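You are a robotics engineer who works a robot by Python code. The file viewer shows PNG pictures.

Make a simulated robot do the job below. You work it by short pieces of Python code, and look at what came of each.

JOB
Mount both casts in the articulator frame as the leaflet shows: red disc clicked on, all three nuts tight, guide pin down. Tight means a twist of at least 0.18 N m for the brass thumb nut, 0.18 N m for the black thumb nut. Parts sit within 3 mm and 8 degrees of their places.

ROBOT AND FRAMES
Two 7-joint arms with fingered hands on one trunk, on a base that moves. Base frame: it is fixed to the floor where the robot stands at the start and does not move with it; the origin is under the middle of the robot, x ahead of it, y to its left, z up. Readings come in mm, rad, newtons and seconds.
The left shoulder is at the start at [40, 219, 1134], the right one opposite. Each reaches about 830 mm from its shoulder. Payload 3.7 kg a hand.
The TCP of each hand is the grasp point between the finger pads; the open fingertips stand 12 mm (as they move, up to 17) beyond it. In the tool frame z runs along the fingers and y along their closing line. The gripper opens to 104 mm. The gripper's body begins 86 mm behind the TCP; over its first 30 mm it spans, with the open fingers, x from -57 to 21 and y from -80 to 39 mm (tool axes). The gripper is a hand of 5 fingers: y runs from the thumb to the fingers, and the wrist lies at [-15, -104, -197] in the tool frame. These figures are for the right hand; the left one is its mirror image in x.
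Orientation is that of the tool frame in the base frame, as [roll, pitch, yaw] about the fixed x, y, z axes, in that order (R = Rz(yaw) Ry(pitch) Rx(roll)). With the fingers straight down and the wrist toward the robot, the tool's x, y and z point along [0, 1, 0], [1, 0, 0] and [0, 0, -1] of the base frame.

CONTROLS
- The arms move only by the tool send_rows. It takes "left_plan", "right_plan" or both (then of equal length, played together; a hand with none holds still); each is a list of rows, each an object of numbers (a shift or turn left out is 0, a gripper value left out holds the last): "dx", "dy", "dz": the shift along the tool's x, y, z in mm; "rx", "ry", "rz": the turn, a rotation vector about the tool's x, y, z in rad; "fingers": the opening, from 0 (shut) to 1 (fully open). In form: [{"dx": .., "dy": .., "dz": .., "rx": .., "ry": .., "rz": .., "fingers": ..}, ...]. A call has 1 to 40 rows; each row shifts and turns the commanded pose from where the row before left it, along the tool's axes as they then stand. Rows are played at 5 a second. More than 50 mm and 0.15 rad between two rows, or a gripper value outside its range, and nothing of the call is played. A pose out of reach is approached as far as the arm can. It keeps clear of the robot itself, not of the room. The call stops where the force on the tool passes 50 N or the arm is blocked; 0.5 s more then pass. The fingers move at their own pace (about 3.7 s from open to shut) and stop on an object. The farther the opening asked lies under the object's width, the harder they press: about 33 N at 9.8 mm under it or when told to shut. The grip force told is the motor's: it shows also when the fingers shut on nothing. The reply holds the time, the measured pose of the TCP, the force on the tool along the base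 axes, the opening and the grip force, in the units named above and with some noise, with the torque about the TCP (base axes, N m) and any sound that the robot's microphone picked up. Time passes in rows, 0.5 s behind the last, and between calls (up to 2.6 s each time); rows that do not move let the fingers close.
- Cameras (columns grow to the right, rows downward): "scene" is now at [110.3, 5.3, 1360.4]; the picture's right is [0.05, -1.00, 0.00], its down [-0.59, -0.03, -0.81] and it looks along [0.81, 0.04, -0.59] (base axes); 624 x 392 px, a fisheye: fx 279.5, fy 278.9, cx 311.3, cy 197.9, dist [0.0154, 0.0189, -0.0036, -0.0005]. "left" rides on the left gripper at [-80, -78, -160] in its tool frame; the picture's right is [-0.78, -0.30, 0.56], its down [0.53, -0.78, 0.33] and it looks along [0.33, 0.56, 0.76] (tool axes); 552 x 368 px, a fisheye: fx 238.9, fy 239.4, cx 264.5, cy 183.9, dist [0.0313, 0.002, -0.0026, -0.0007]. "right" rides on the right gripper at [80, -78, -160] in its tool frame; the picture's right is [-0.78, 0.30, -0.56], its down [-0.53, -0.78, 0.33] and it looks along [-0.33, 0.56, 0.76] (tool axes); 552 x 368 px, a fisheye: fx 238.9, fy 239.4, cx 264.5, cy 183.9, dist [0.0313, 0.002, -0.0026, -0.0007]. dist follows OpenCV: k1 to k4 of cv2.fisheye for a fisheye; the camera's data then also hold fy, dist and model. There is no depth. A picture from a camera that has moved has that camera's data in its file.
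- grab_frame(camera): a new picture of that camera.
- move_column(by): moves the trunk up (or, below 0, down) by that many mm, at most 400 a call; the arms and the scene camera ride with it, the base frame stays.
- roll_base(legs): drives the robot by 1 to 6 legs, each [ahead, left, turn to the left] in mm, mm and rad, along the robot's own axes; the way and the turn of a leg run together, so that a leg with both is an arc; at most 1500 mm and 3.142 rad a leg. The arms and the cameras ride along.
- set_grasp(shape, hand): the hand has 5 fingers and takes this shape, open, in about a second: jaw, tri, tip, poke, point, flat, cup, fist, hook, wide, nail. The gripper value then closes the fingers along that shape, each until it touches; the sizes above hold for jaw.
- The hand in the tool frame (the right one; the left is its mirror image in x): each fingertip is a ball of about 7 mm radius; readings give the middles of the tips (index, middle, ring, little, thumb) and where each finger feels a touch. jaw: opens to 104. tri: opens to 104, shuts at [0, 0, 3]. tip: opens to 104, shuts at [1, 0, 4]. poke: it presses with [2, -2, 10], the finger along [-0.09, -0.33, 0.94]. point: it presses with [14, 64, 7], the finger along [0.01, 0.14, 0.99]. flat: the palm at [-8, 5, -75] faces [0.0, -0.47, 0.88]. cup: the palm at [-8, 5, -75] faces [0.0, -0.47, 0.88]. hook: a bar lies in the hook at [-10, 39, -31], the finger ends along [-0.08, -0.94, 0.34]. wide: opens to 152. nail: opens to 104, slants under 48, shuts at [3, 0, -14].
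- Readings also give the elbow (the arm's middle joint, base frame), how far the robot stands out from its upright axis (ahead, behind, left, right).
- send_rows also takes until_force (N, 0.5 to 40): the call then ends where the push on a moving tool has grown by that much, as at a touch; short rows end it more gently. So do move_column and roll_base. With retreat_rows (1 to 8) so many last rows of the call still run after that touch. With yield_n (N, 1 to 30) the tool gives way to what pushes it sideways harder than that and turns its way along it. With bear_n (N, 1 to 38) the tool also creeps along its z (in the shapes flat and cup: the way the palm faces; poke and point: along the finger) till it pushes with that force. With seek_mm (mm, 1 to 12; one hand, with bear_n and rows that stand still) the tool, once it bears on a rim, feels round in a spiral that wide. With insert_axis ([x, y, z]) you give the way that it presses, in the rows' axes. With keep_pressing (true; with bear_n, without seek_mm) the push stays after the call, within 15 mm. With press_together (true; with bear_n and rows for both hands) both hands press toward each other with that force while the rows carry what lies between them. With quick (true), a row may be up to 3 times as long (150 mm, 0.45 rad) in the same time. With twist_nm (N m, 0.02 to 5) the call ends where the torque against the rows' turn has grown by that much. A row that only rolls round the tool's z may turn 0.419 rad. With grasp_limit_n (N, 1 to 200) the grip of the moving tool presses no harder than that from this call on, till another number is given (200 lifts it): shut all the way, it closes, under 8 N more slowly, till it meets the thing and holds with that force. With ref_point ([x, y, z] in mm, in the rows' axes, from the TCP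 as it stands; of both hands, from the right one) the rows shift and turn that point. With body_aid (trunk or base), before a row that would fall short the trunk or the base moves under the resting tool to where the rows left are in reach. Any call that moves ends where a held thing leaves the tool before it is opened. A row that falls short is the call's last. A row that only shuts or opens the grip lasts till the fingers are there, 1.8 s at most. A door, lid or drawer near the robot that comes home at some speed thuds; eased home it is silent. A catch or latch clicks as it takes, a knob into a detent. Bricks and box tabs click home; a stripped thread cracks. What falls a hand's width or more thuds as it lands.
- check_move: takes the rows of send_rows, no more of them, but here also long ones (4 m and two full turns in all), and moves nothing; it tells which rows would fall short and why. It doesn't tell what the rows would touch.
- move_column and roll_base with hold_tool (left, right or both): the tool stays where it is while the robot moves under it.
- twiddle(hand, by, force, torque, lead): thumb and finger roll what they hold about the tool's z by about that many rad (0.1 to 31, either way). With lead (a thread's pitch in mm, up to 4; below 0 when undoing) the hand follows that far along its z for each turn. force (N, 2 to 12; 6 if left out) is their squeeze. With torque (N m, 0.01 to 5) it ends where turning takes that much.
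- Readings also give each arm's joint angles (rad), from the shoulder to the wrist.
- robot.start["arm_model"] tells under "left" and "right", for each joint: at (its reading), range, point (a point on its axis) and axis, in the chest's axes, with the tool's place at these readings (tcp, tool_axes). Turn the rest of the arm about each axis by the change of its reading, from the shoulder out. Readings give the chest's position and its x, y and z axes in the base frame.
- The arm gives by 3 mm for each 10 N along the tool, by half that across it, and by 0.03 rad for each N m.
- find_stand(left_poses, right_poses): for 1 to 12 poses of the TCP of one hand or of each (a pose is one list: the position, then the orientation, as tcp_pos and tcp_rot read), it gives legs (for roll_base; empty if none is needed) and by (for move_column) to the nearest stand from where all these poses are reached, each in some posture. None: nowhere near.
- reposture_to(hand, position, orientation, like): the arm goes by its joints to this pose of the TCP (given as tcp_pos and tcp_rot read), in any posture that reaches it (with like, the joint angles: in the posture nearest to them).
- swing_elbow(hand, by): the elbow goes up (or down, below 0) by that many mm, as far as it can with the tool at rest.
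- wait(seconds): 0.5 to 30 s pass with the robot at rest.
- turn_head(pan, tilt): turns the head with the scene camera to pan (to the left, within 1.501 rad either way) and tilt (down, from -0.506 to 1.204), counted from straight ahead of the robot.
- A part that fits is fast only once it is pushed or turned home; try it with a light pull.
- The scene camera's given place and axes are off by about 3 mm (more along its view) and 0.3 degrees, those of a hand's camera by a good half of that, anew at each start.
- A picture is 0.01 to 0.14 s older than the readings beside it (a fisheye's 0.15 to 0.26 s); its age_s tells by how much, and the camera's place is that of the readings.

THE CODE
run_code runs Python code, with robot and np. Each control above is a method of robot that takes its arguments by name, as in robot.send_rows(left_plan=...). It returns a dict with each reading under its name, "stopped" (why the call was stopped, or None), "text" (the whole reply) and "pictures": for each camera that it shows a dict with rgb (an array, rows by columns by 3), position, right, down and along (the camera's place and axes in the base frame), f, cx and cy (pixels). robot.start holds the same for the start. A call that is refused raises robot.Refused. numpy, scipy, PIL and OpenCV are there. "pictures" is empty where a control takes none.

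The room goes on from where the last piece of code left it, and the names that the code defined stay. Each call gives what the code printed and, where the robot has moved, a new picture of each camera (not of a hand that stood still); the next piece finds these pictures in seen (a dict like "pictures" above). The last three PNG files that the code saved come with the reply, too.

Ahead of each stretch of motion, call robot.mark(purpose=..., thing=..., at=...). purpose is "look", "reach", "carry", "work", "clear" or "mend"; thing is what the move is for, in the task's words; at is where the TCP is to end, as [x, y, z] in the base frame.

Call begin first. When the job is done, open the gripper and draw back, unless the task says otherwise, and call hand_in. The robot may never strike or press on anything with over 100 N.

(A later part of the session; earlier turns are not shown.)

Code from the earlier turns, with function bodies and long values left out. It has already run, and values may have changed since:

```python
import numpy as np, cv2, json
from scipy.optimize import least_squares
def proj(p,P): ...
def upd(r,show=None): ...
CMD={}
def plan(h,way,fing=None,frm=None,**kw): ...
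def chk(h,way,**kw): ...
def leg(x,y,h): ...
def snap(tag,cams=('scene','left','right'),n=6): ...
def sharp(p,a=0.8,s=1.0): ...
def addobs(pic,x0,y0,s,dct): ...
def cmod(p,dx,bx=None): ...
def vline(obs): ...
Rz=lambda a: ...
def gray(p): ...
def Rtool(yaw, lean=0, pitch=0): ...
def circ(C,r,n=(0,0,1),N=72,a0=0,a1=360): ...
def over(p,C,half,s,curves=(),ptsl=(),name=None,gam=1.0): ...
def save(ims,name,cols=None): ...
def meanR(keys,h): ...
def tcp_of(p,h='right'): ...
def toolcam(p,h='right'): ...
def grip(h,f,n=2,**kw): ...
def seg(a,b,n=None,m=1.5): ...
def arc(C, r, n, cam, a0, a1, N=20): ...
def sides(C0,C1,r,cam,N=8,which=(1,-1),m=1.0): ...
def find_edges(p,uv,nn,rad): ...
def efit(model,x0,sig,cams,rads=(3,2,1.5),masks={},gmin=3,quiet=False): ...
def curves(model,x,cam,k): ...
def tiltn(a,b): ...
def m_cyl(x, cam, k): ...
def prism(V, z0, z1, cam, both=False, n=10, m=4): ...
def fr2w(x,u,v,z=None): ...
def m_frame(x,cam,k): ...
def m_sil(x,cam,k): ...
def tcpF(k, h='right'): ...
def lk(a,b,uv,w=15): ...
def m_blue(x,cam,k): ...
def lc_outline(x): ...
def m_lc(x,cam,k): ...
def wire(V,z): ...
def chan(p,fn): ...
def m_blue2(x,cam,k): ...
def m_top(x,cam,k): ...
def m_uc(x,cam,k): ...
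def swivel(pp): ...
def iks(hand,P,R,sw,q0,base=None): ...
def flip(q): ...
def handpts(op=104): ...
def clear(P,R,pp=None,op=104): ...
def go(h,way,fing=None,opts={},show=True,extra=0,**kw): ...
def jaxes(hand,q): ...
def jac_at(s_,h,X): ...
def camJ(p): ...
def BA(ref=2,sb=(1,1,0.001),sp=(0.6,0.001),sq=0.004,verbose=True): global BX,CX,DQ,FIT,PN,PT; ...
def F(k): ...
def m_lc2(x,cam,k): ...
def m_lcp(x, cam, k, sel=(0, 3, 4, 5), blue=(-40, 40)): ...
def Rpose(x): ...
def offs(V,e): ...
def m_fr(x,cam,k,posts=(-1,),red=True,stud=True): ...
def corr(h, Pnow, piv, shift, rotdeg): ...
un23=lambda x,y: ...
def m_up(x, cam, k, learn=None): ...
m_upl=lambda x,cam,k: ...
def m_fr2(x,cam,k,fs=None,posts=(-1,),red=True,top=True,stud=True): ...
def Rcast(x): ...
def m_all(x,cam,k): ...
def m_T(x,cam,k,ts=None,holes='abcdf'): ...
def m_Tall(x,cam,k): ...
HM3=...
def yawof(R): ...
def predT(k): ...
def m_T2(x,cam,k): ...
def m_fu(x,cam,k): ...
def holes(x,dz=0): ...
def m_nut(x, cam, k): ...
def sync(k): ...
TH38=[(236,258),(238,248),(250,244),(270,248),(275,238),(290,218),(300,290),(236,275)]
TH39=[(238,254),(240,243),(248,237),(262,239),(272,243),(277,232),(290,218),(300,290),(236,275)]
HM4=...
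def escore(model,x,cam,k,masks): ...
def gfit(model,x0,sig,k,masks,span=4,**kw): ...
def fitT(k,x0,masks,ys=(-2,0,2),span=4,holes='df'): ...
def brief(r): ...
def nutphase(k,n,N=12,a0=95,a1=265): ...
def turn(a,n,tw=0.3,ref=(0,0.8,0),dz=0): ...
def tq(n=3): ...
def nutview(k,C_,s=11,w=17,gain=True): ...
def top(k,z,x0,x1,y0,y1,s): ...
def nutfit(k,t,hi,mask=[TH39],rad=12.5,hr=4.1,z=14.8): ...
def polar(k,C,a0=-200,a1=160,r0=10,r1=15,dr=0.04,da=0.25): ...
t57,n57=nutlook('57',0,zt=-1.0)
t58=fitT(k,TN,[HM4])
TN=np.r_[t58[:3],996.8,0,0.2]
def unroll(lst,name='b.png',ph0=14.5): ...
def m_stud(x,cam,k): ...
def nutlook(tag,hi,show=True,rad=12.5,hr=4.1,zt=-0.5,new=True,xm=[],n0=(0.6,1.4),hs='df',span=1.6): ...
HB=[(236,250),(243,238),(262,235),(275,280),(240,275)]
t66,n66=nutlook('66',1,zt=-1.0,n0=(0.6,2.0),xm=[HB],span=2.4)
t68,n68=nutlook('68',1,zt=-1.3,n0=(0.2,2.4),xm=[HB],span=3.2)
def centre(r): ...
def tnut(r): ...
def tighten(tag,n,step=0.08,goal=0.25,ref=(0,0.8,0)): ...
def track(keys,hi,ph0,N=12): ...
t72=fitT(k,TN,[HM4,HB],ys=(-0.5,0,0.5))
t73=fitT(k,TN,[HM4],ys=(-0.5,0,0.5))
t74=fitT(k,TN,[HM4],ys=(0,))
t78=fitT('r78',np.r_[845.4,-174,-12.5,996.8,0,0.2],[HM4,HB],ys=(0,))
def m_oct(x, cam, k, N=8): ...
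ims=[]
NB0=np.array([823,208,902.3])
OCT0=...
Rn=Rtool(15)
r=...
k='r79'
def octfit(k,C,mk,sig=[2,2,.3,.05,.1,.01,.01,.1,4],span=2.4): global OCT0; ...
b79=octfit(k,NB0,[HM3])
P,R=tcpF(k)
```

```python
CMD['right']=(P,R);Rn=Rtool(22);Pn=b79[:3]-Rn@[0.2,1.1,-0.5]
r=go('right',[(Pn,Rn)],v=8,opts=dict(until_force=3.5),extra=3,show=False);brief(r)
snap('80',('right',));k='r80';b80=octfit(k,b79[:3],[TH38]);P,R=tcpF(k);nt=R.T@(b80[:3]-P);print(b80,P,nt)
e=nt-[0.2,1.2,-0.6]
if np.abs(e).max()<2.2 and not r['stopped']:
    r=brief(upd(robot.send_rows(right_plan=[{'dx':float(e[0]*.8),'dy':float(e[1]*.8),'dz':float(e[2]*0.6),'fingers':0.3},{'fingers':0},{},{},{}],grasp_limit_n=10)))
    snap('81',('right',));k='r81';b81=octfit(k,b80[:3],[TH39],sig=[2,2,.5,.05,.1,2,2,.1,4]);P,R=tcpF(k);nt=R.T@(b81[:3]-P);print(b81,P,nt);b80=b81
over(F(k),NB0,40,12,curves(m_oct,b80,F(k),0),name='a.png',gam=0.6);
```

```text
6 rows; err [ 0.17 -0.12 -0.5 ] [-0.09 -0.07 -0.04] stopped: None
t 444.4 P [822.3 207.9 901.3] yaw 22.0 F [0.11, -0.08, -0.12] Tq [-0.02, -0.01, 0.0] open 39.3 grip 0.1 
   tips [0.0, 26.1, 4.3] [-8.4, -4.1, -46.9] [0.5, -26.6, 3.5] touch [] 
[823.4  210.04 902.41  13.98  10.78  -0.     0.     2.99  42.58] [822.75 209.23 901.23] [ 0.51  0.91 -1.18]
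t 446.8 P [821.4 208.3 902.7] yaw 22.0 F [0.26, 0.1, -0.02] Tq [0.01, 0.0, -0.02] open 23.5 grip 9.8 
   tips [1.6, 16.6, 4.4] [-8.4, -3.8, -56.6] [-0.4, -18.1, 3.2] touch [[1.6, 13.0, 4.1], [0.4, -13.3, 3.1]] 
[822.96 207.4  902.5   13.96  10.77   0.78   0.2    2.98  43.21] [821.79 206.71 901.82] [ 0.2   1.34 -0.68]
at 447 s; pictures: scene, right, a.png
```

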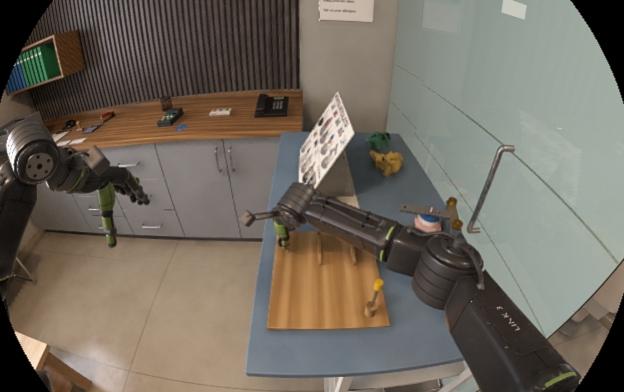

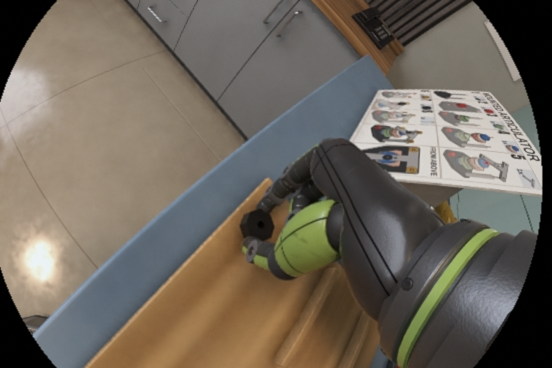

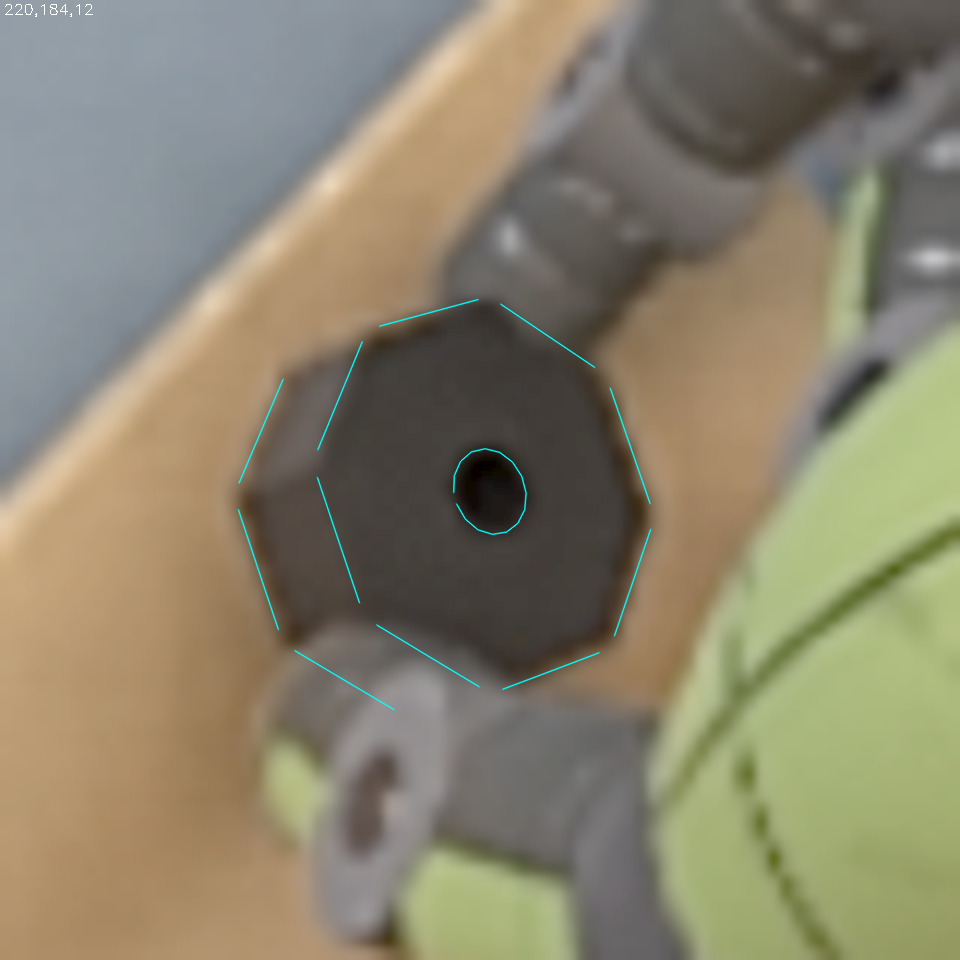

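```python
sync('r81');Rk=Rtool(0)
H=holes(TN)[2];Ph=H+[0.3,-0.3,38]-Rk@[0.2,1.34,0]
robot.mark(purpose='carry',thing='black thumb nut',at=[float(Ph[0]),float(Ph[1]),1015.0])
P=CMD['right'][0]
r=go('right',[(P+[0,0,30],Rn),(P+[0,-20,135],Rn),(Ph+[-3,40,20],Rk),(Ph,Rk)],v=25,blend=45,extra=3,show=False);brief(r)
def blook(tag,zt=-0.7,n0=(0.2,1.34),new=True,show=True,hs='df',zs=0.3):
    k='r'+tag
    if new: snap(tag,('right',))
    HN=[(236,225),(240,210),(258,204),(275,212),(278,240),(250,245)]
    t=fitT(k,TN,[HM4,HB,HN],ys=(0,),holes=hs);P,R=tcpF(k)
    n=octfit(k,P+R@[*n0,zt],[TH39],sig=[1.5,1.5,zs,.03,.1,2,2,.1,4],span=1.6);H=holes(t)[2]
    nb=[nutfit(k,t,i,mask=[HM4,HB]) for i in(0,1)]
    print('T',t,'TCP',P,'\nTCP-hole',P-H,'hole in tool',R.T@(H-P),'\nnut in tool',R.T@(n[:3]-P),'tilt',n[5:7],'phase',round(n[8]%45,1),'rel',round((n[8]-t[2])%45,1),'nut-hole',n[:3]-H)
    if show: save([over(F(k),np.r_[845,-170,1000],120,3.3,curves(m_T,t,F(k),0),gam=0.8),over(F(k),P-[0,0,10],36,11,curves(m_oct,n,F(k),0)+[circ(H,3.45)]+curves(m_T,t,F(k),0)[:8],gam=0.6)],'a.png')
    return t,n
t82,b82=blook('82')
```

```text
22 rows; err [-0.86 -0.6  -0.7 ] [ 0.11  0.03 -0.16] stopped: None
t 451.9 P [ 843.5 -175.2 1034.1] yaw -0.2 F [-0.07, 0.36, -0.13] Tq [-0.02, 0.02, 0.04] open 21.9 grip 10.0 
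   tips [0.8, 17.7, 4.6] [-8.3, -3.6, -58.0] [-0.4, -18.1, 3.2] touch [[-0.6, 12.2, 3.5], [-0.4, -12.6, 3.0]] 
T [ 846.75 -172.36  -12.48  996.65    0.07    0.19] TCP [ 844.96 -173.82 1032.63] 
TCP-hole [-1.79 -1.46 35.99] hole in tool [ 1.42  1.81 35.99] 
nut in tool [ 0.13  1.23 -0.68] tilt [0.22 0.04] phase 21.5 rel 34.0 nut-hole [-0.56 -1.33 36.66]
at 452 s; pictures: scene, right, a.png
```

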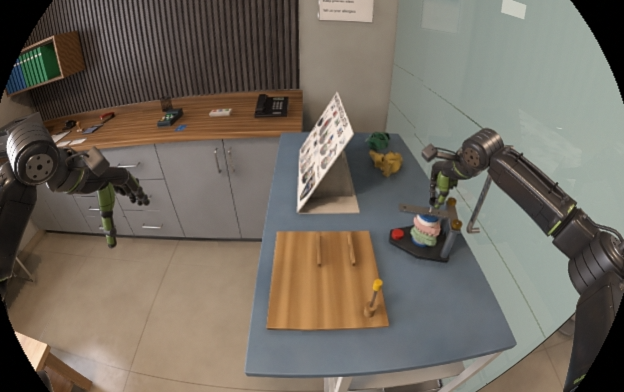

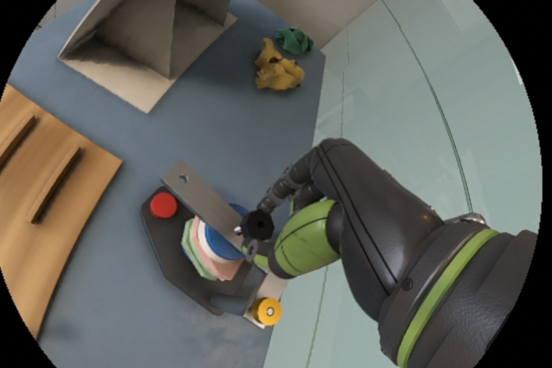

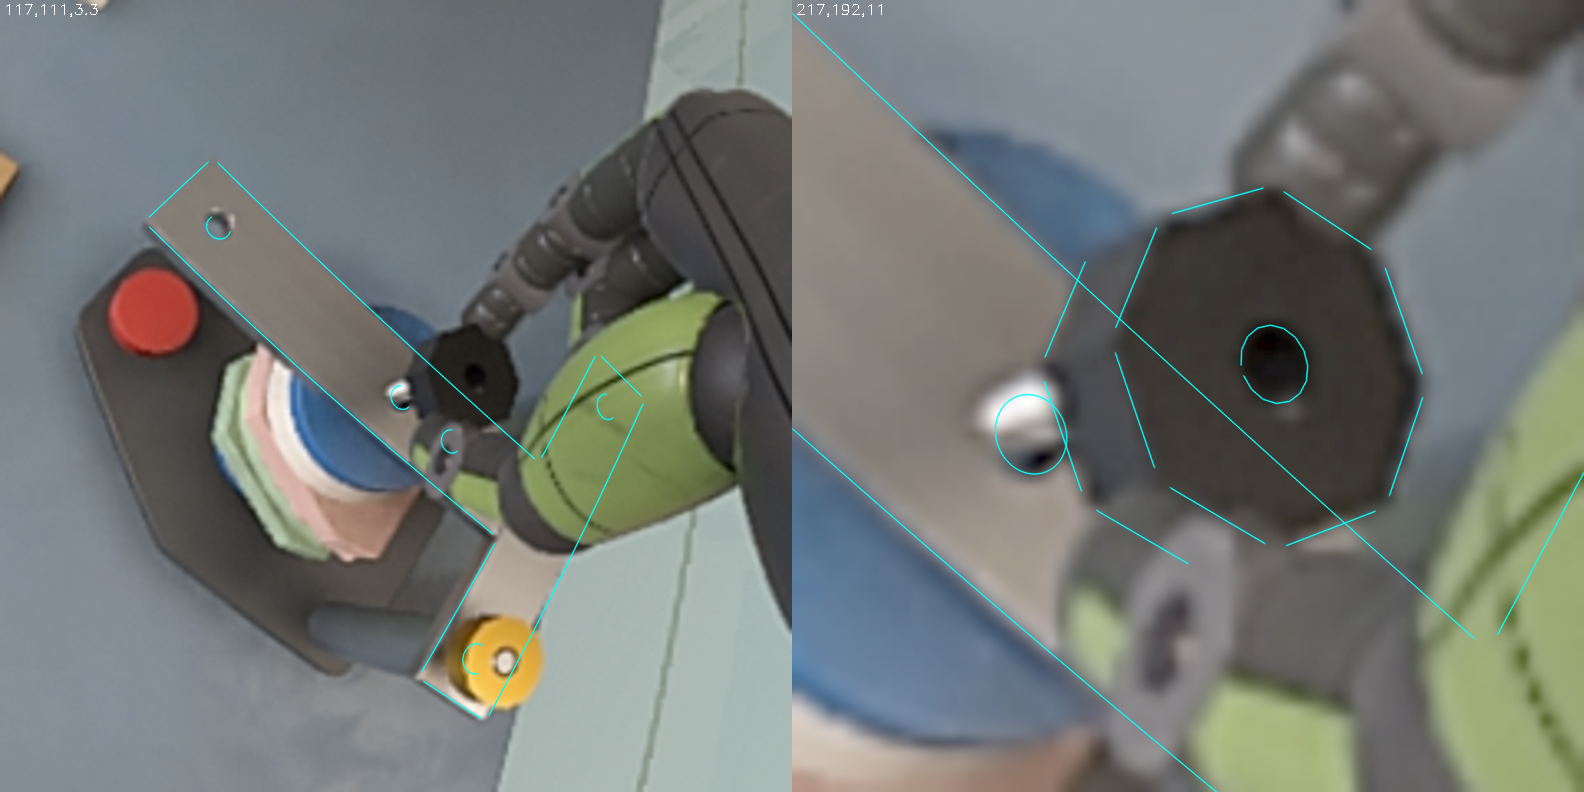

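```python
TT={}
for k,x0 in(('r58',t58),('r57',t57),('r66',t66),('r68',t68),('r72',t72),('r73',t73),('r74',t74),('r78',t78)):
    TT[k]=fitT(k,np.r_[x0[:3],996.8,0,0.1],[HM4,HB],ys=(0,),span=2.4)
def tw(t,u,v,z): return np.r_[t[:2],t[3]]+Rcast(t)@np.array([u,v,z],float)
def showstud(u,v,h,r=2.6):
    save([over(F(k),tw(t,0,0,6),14,15.5,[circ(tw(t,0,0,0),3.45),circ(tw(t,u,v,h),r)],gam=0.9) for k,t in TT.items()],'a.png',4)
    save([over(F(k),tw(t,0,0,6),14,15.5,[],gam=0.9) for k,t in TT.items()],'b.png',4)
showstud(0,0,12)
```

```text
at 452 s; pictures: a.png, b.png
```

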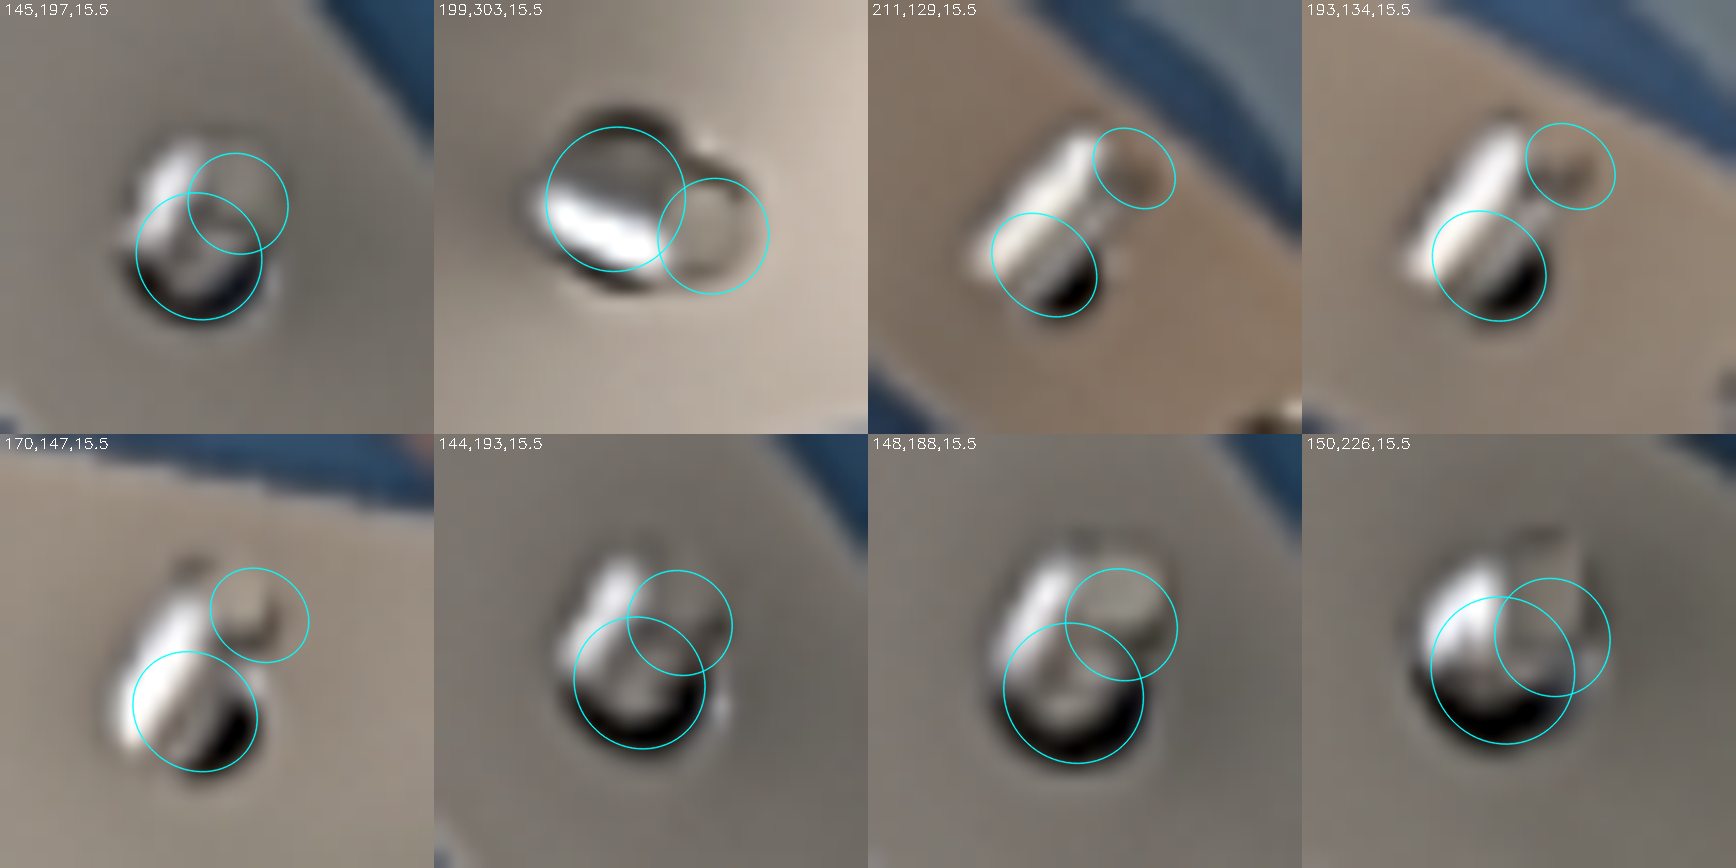

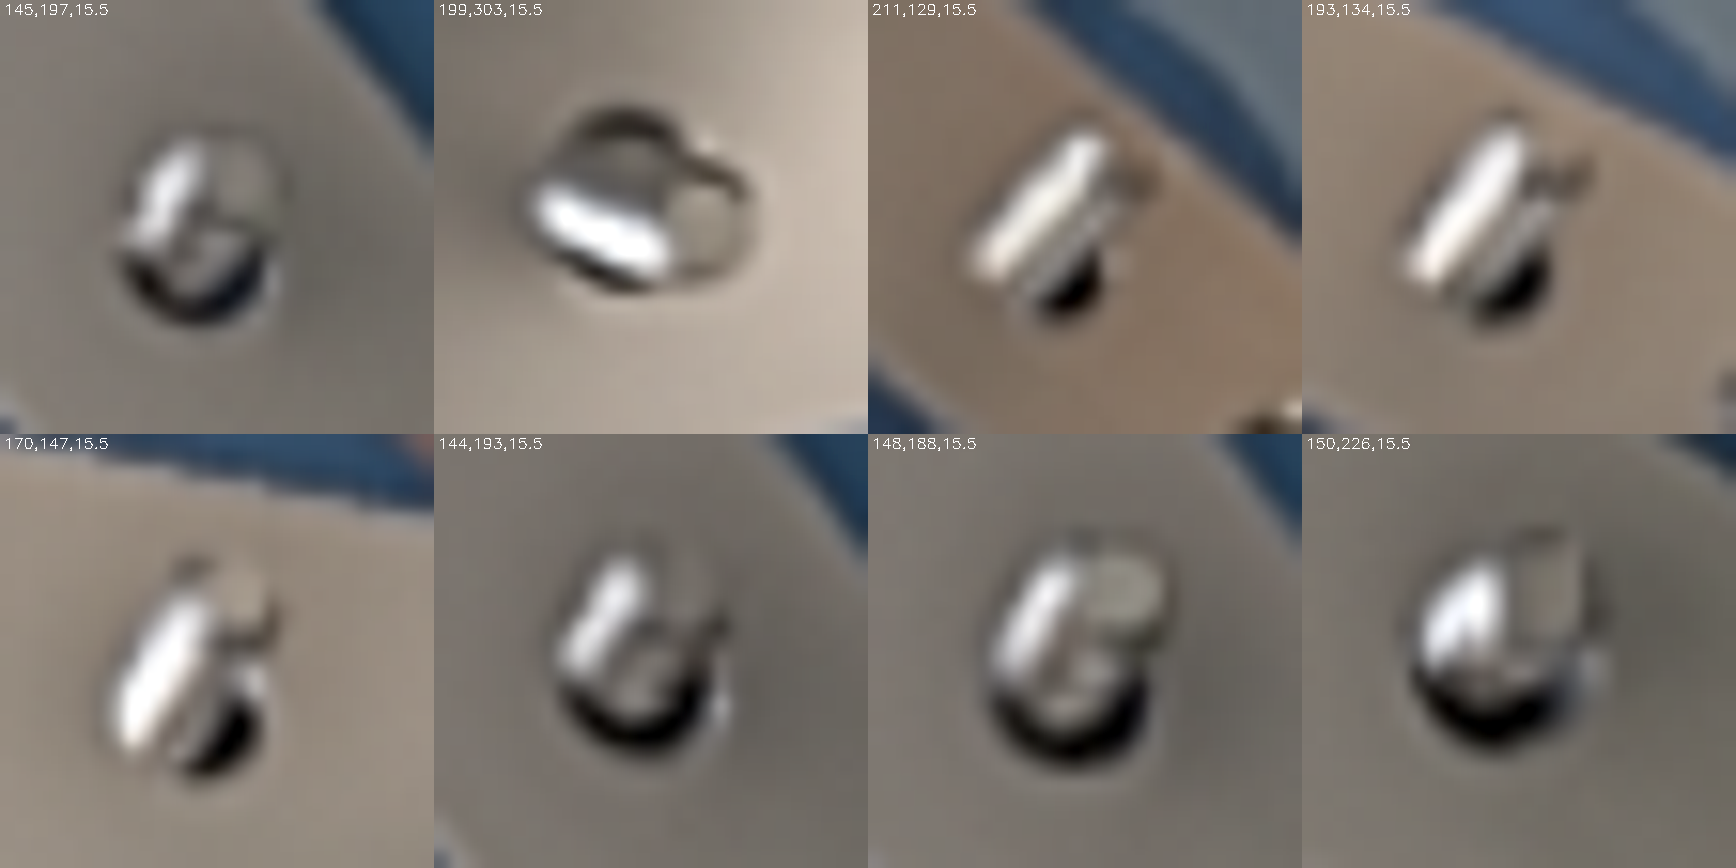

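```python
pts={'r58':(228,182,145,197),'r57':(266,222,199,303),'r66':(244,155,211,129),'r68':(245,146,193,134),'r72':(228,166,170,147),'r73':(234,158,144,193),'r74':(244,158,148,188),'r78':(236,158,150,226)}
def res(x): return np.concatenate([proj(F(k),tw(TT[k],*x))-(np.array(p[:2])+0.5)/15.5+0.5-np.array(p[2:]) for k,p in pts.items()])
s=least_squares(res,[0,0,12]);print(s.x,res(s.x));ST=s.x
TT['r82']=t82;del TT['r58']
showstud(*ST,r=2.9)
print(tw(t82,*ST)-holes(t82)[2])
```

```text
[ 0.72  1.31 11.72] [ 0.17 -0.4  -1.28  0.22  0.56 -0.47  0.26  0.06  0.36 -0.01  0.31  0.13  0.11  0.13 -0.22  1.  ]
[ 1.    1.17 11.71]
at 452 s; pictures: a.png, b.png
```

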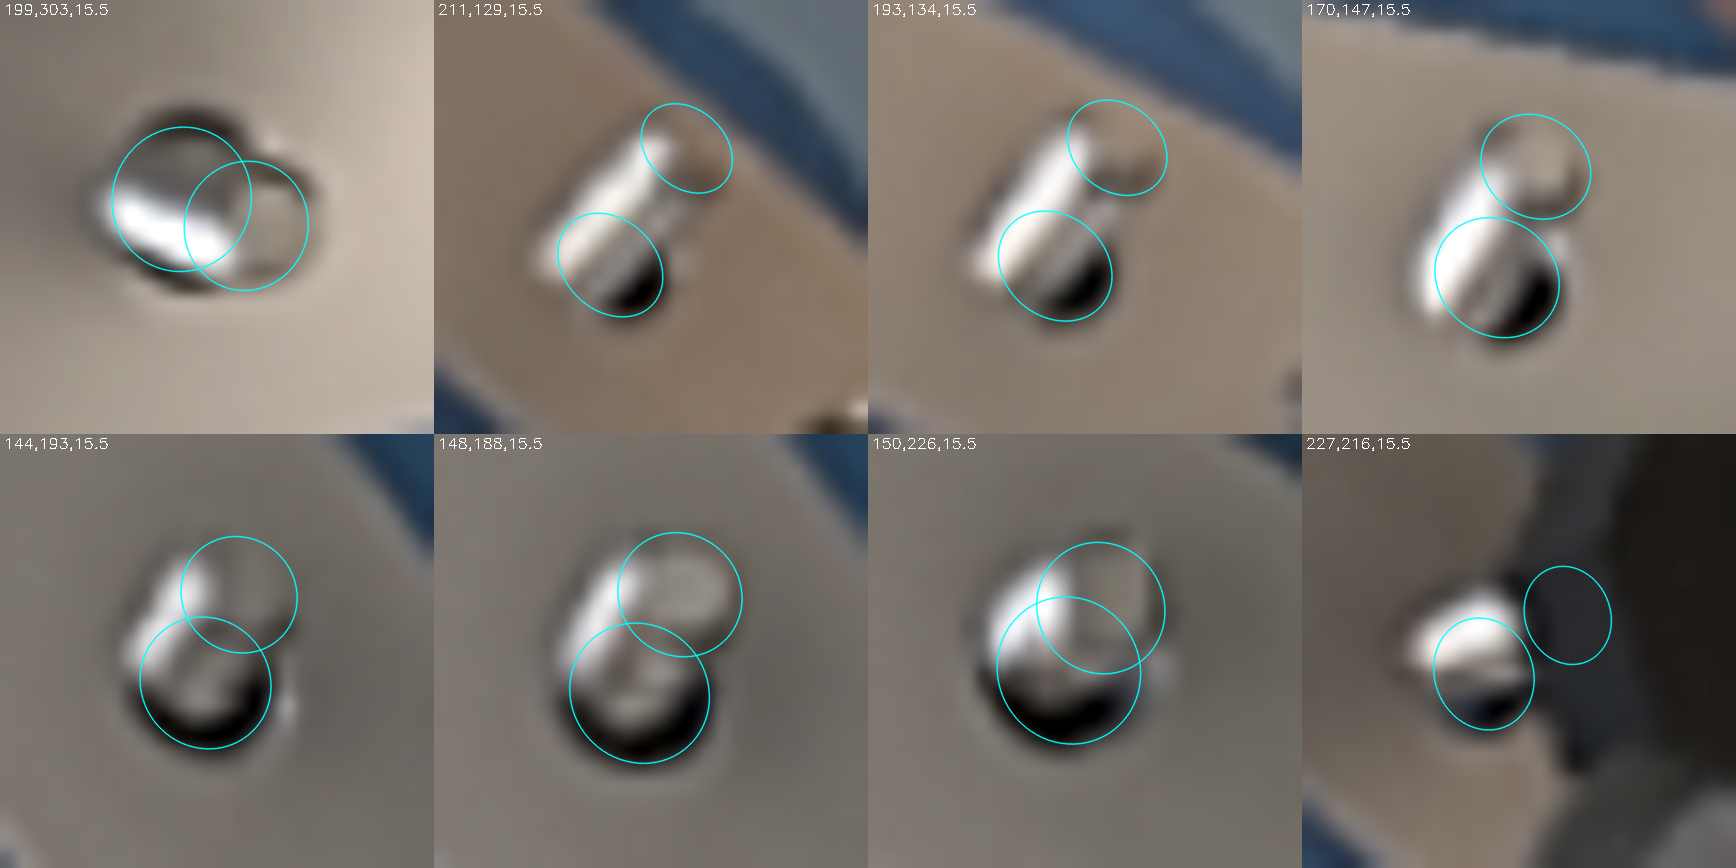

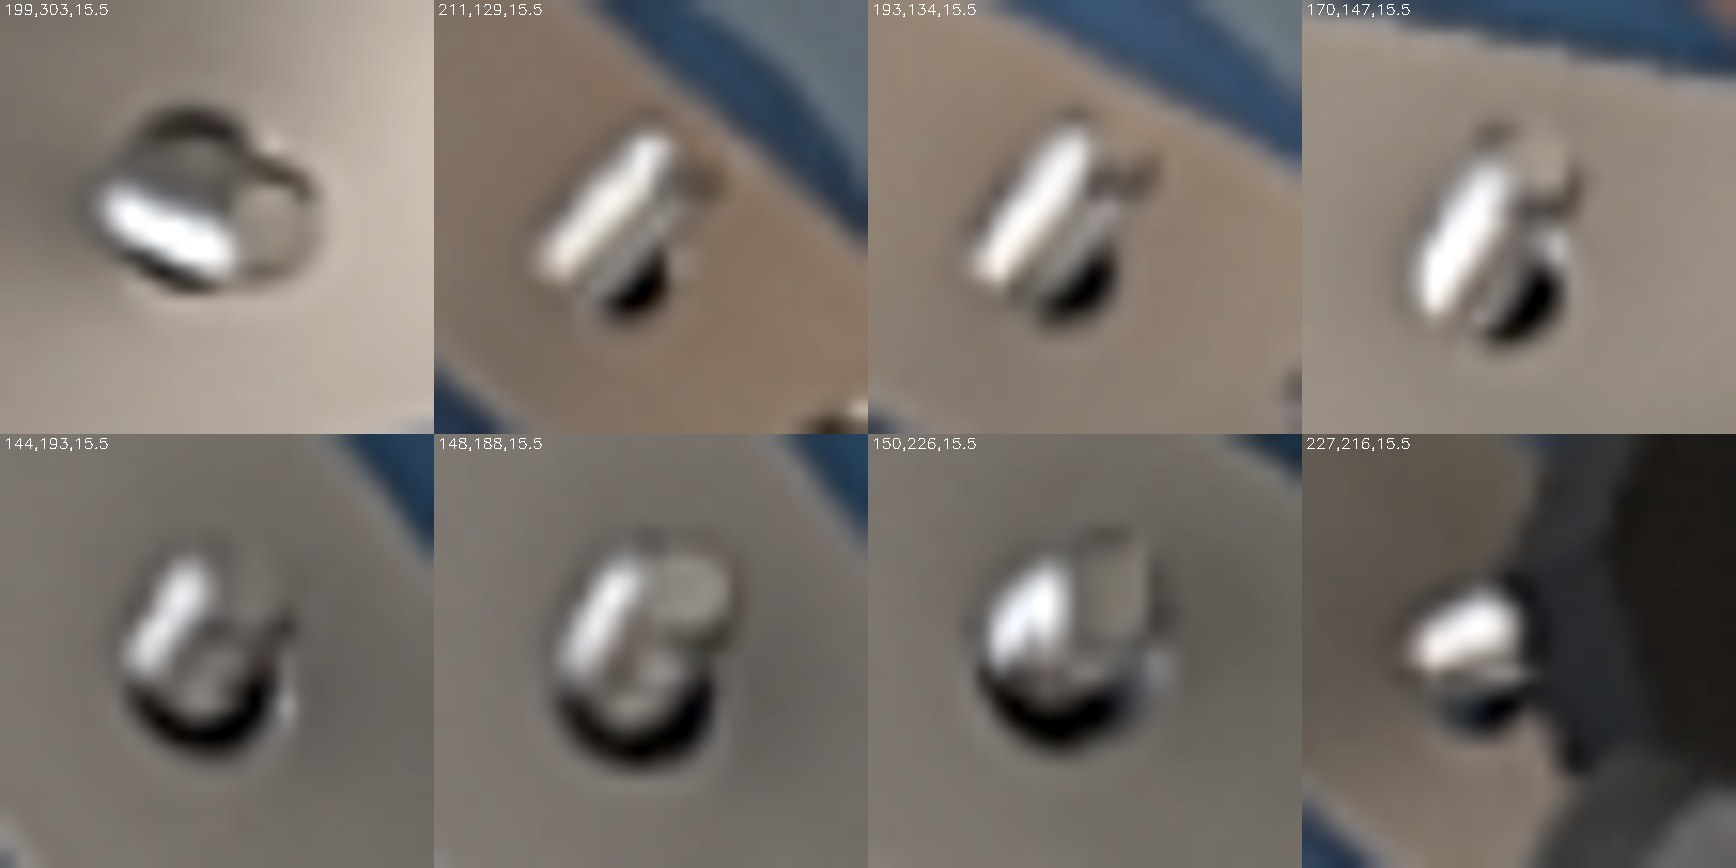

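```python
TN[:3]=t82[:3];P,R=tcpF('r82');CMD['right']=(P,Rk);Pc=P+[1.5,2.3,0]
r=go('right',[(Pc-[0,0,8],Rk)],v=2.5,opts=dict(until_force=3.2),extra=3,show=False);brief(r)
t83,b83=blook('83');print('nut-stud',b83[:3]-tw(t83,*ST))
```

```text
6 rows; err [-2.46 -1.38 -0.53] [ 0.11  0.03 -0.1 ] stopped: None
t 453.9 P [ 844.  -172.9 1024.1] yaw -0.1 F [0.17, 0.17, 0.14] Tq [0.01, 0.01, 0.04] open 21.9 grip 9.7 
   tips [0.8, 17.7, 4.6] [-8.3, -3.6, -58.0] [-0.4, -18.1, 3.2] touch [[0.2, 13.0, 3.9], [-0.5, -13.3, 2.9]] 
T [ 845.54 -174.43  -12.46  997.57    0.08    0.16] TCP [ 845.1  -172.96 1024.98] 
TCP-hole [-0.44  1.47 27.42] hole in tool [-1.44  0.54 27.42] 
nut in tool [ 0.17  1.23 -0.72] tilt [0.69 0.23] phase 20.5 rel 32.9 nut-hole [ 0.78  1.64 28.13]
nut-stud [-0.21  0.48 16.42]
at 454 s; pictures: scene, right, a.png
```

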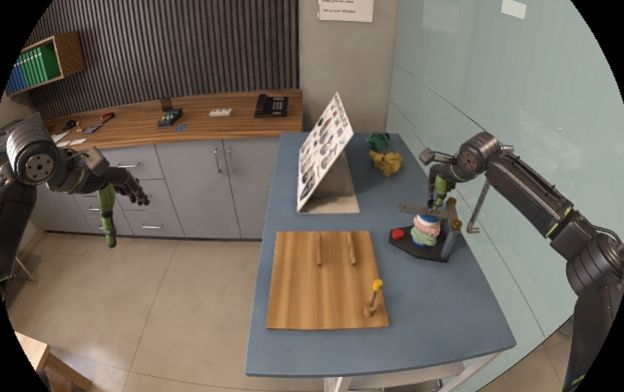

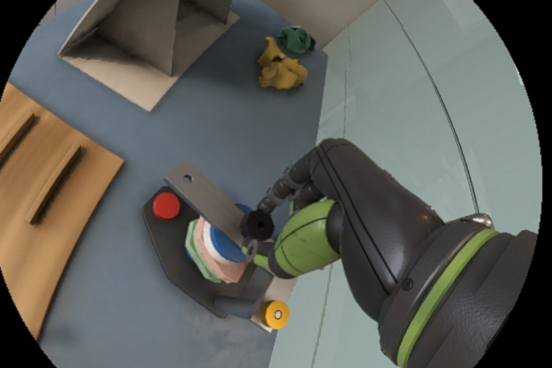

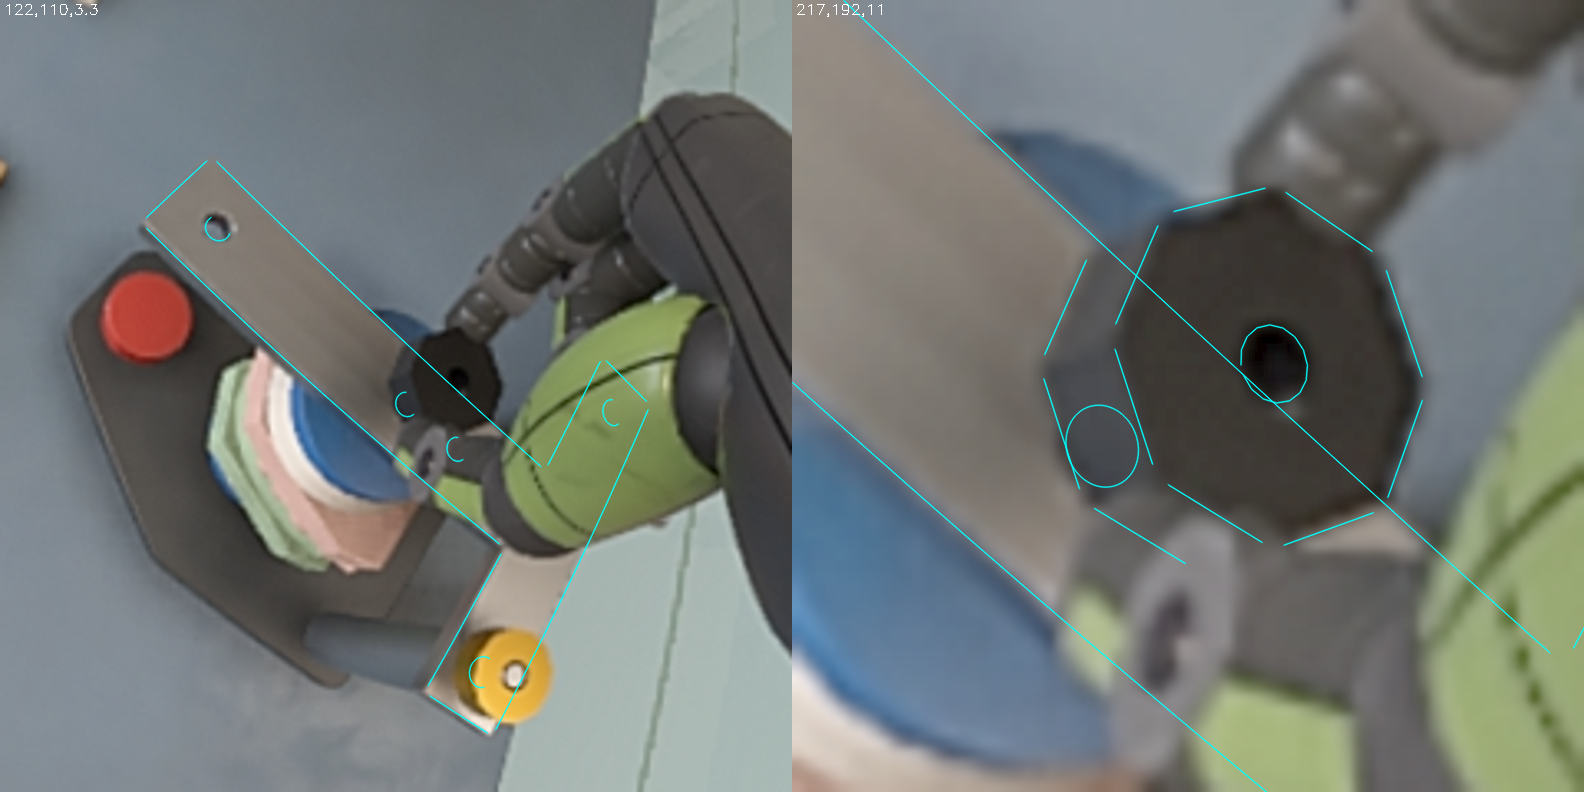

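```python
Pc=CMD['right'][0]+[0.15,-0.3,0]
r=go('right',[(Pc-[0,0,11.5],Rk)],v=1.3,opts=dict(until_force=3.0),extra=2,show=False);brief(r)
r=brief(upd(robot.wait(seconds=0.5)))
t84,b84=blook('84',zs=1);print('nut-stud',b84[:3]-tw(t84,*ST))
```

```text
11 rows; err [-1.31 -1.28  1.07] [ 0.11  0.03 -0.1 ] stopped: None
t 456.8 P [ 845.3 -173.1 1014.2] yaw -0.1 F [-0.86, -0.06, -0.03] Tq [0.01, 0.01, 0.02] open 21.9 grip 9.8 
   tips [0.8, 17.7, 4.6] [-8.3, -3.6, -58.0] [-0.4, -18.1, 3.2] touch [[0.5, 13.3, 4.8], [0.4, -12.8, 2.5]] 
t 457.3 P [ 845.3 -173.  1014.2] yaw -0.1 F [-0.33, -0.21, 0.26] Tq [-0.04, 0.01, 0.01] open 21.9 grip 10.1 
   tips [0.8, 17.7, 4.6] [-8.3, -3.6, -58.0] [-0.4, -18.1, 3.2] touch [[-0.3, 13.2, 4.1], [0.2, -13.2, 2.7]] 
T [ 846.37 -174.89  -12.46  996.73    0.13    0.19] TCP [ 846.52 -173.79 1013.45] 
TCP-hole [ 0.15  1.11 16.72] hole in tool [-1.07 -0.1  16.73] 
nut in tool [-0.01  1.17 -0.56] tilt [0.67 0.31] phase 21.4 rel 33.9 nut-hole [ 1.32  1.1  17.28]
nut-stud [ 0.31 -0.07  5.57]
at 457 s; pictures: scene, right, a.png
```

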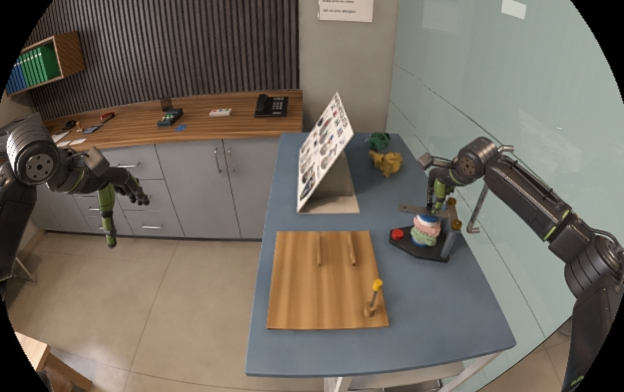

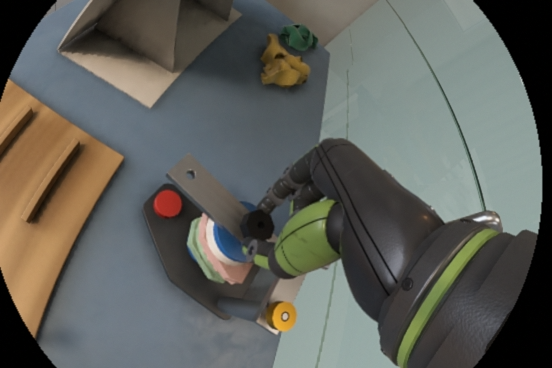

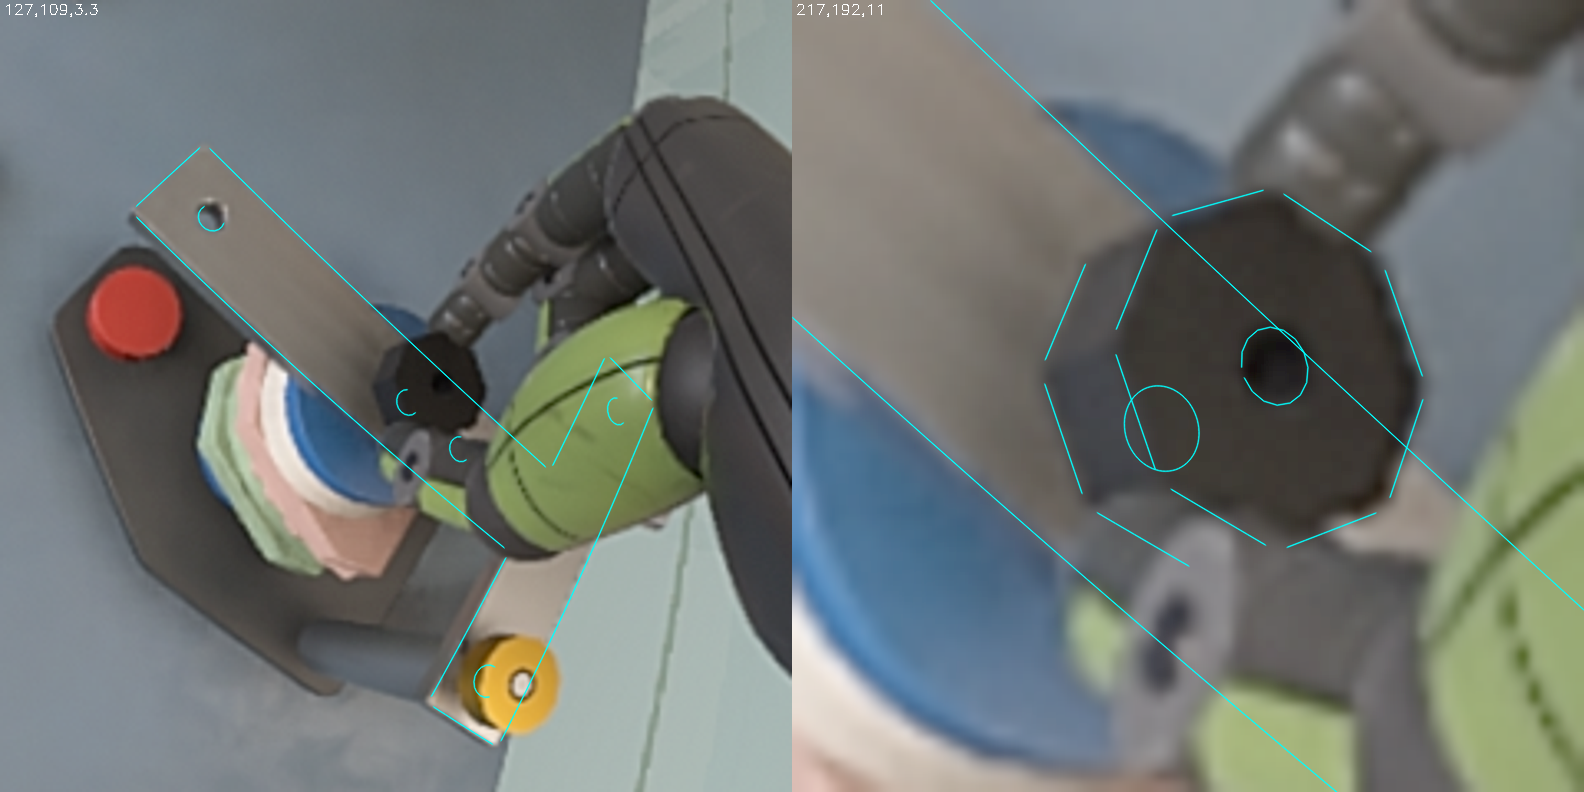

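```python
r=go('right',[(CMD['right'][0]-[0,0,3.5],Rk)],v=0.6,ease=False,opts=dict(until_force=2.8),extra=2,show=False);brief(r)
r=brief(upd(robot.wait(seconds=0.5)))
t85,b85=blook('85',zs=1);print('nut-stud',b85[:3]-tw(t85,*ST))
```

```text
6 rows; err [-1.31 -0.98  4.27] [ 0.11  0.03 -0.16] stopped: stopped in row 5 (right hand): the force on the tool changed by as much as was asked; the commanded pose now lies on the row's line, as far along as the tool got
t 458.7 P [ 845.3 -172.8 1013.9] yaw -0.2 F [0.1, -1.7, 0.8] Tq [0.01, 0.01, -0.02] open 22.4 grip 10.3 
   tips [0.8, 17.7, 4.6] [-8.3, -3.6, -58.0] [-0.4, -18.1, 3.2] touch [[-0.8, 13.2, 3.2], [0.2, -12.8, 3.2]] stopped in row 5 (right hand): the force on the tool changed by as much as was asked; the commanded pose now lies on the row's line, as far along as the tool got
t 459.2 P [ 845.3 -172.8 1013.9] yaw -0.2 F [-0.77, -1.72, 0.91] Tq [-0.03, 0.02, -0.03] open 22.8 grip 10.0 
   tips [0.8, 17.7, 4.6] [-8.3, -3.6, -58.0] [-0.4, -18.1, 3.2] touch [[0.2, 13.6, 3.5], [-0.1, -12.7, 3.0]] 
T [ 846.28 -174.89  -12.45  996.89    0.15    0.15] TCP [ 846.56 -173.63 1013.09] 
TCP-hole [ 0.28  1.27 16.2 ] hole in tool [-1.23 -0.25 16.2 ] 
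nut in tool [-0.18  1.26 -0.81] tilt [0.4  0.16] phase 21.1 rel 33.6 nut-hole [ 1.54  1.09 17.  ]
nut-stud [ 0.53 -0.07  5.29]
at 459 s; pictures: scene, a.png
```

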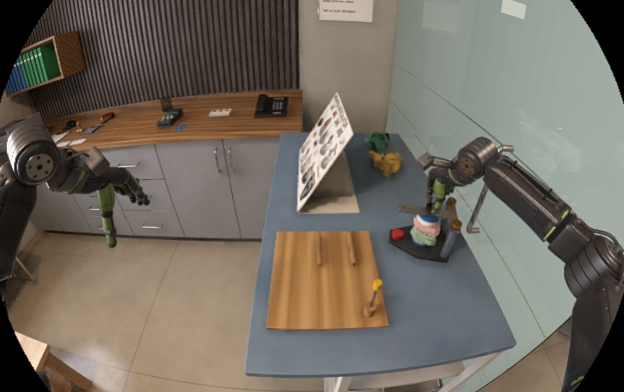

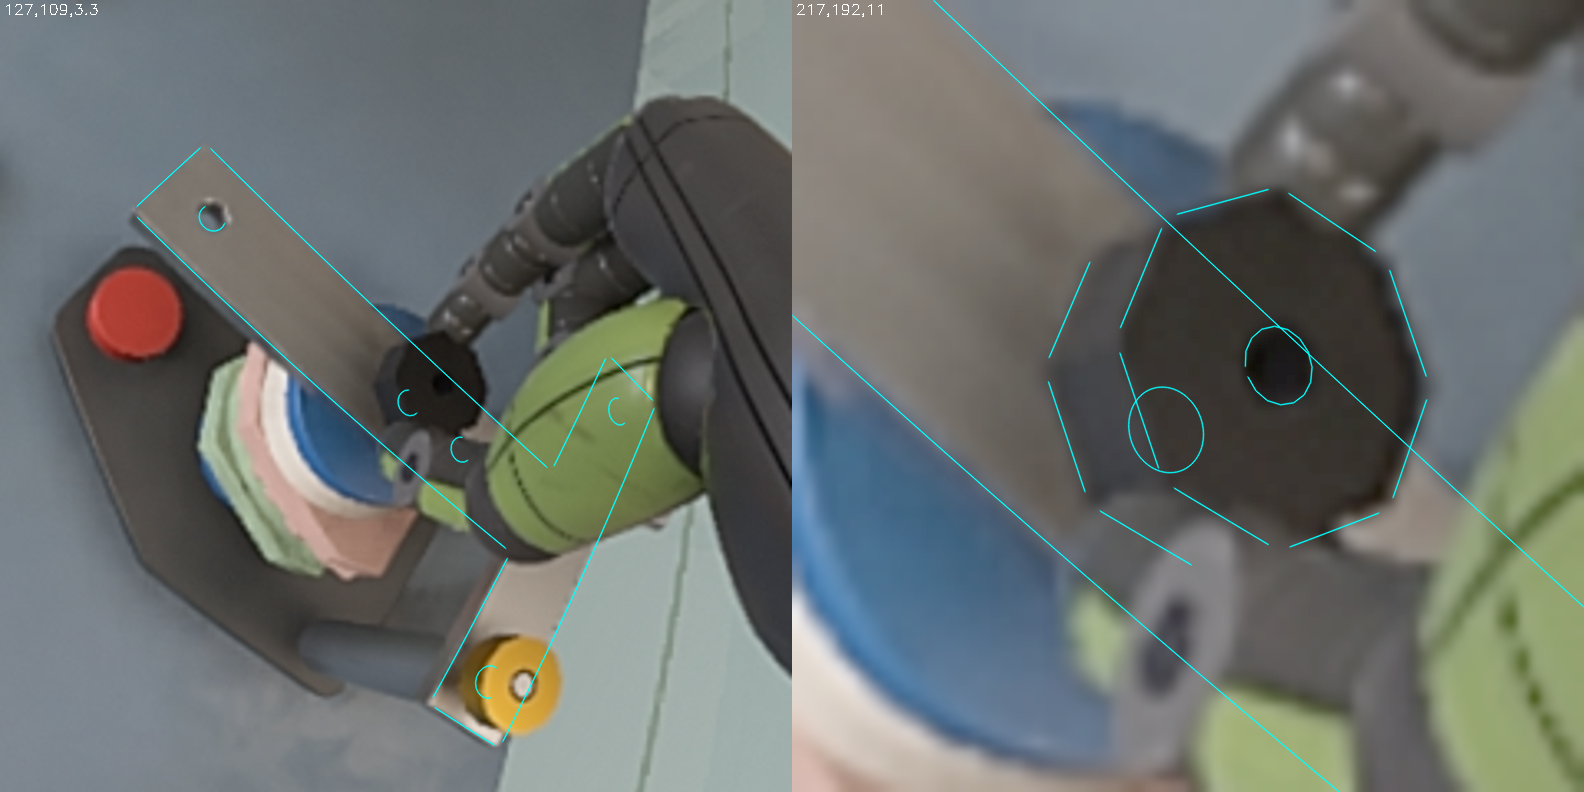

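```python
robot.mark(purpose='work',thing='black thumb nut',at=[845.5,-173.5,1010.5])
r=brief(upd(robot.send_rows(right_plan=[{'dx':-0.4,'dz':0.6},{}])))
r=brief(upd(robot.twiddle(hand='right',by=12.6,lead=1.0,force=6)));CMD['right']=None
r=brief(upd(robot.wait(seconds=0.5)))
t86,b86=blook('86',zs=1.5);print('nut-stud',b86[:3]-tw(t86,*ST))
```

```text
t 459.7 P [ 845.3 -172.8 1013.7] yaw -0.2 F [-1.1, -1.7, 1.7] Tq [0.0, -0.03, 0.04] open 22.9 grip 9.5 
   tips [0.8, 17.7, 4.6] [-8.3, -3.6, -58.0] [-0.4, -18.1, 3.2] touch [[0.7, 13.4, 3.3], [0.5, -12.6, 2.8]] 
t 495.7 P [ 846.2 -172.1 1010.6] yaw -0.1 F [0.8, -0.2, 0.0] Tq [0.03, 0.0, 0.03] open 27.4 grip 0.1 
   tips [8.2, 20.4, 3.4] [-7.4, -3.4, -50.8] [-7.8, -20.0, 2.8] touch [] 
    fingers rolled: 12.654
    strokes: 18
t 496.2 P [ 846.3 -172.  1010.5] yaw -0.1 F [0.1, -0.14, 0.35] Tq [-0.01, -0.02, 0.03] open 30.8 grip 0.2 
   tips [0.0, 22.3, 3.7] [-8.2, -4.5, -48.1] [-0.1, -23.3, 3.0] touch [] 
T [ 845.35 -173.76  -12.62  996.06    0.05    0.14] TCP [ 845.79 -171.66 1010.62] 
TCP-hole [ 0.44  2.1  14.56] hole in tool [-2.11 -0.4  14.56] 
nut in tool [-1.07  1.04 -0.91] tilt [ 0.21 -0.59] phase 14.8 rel 27.4 nut-hole [ 1.48  1.03 15.47]
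nut-stud [ 0.49 -0.13  3.76]
at 496 s; pictures: scene, right, a.png
```

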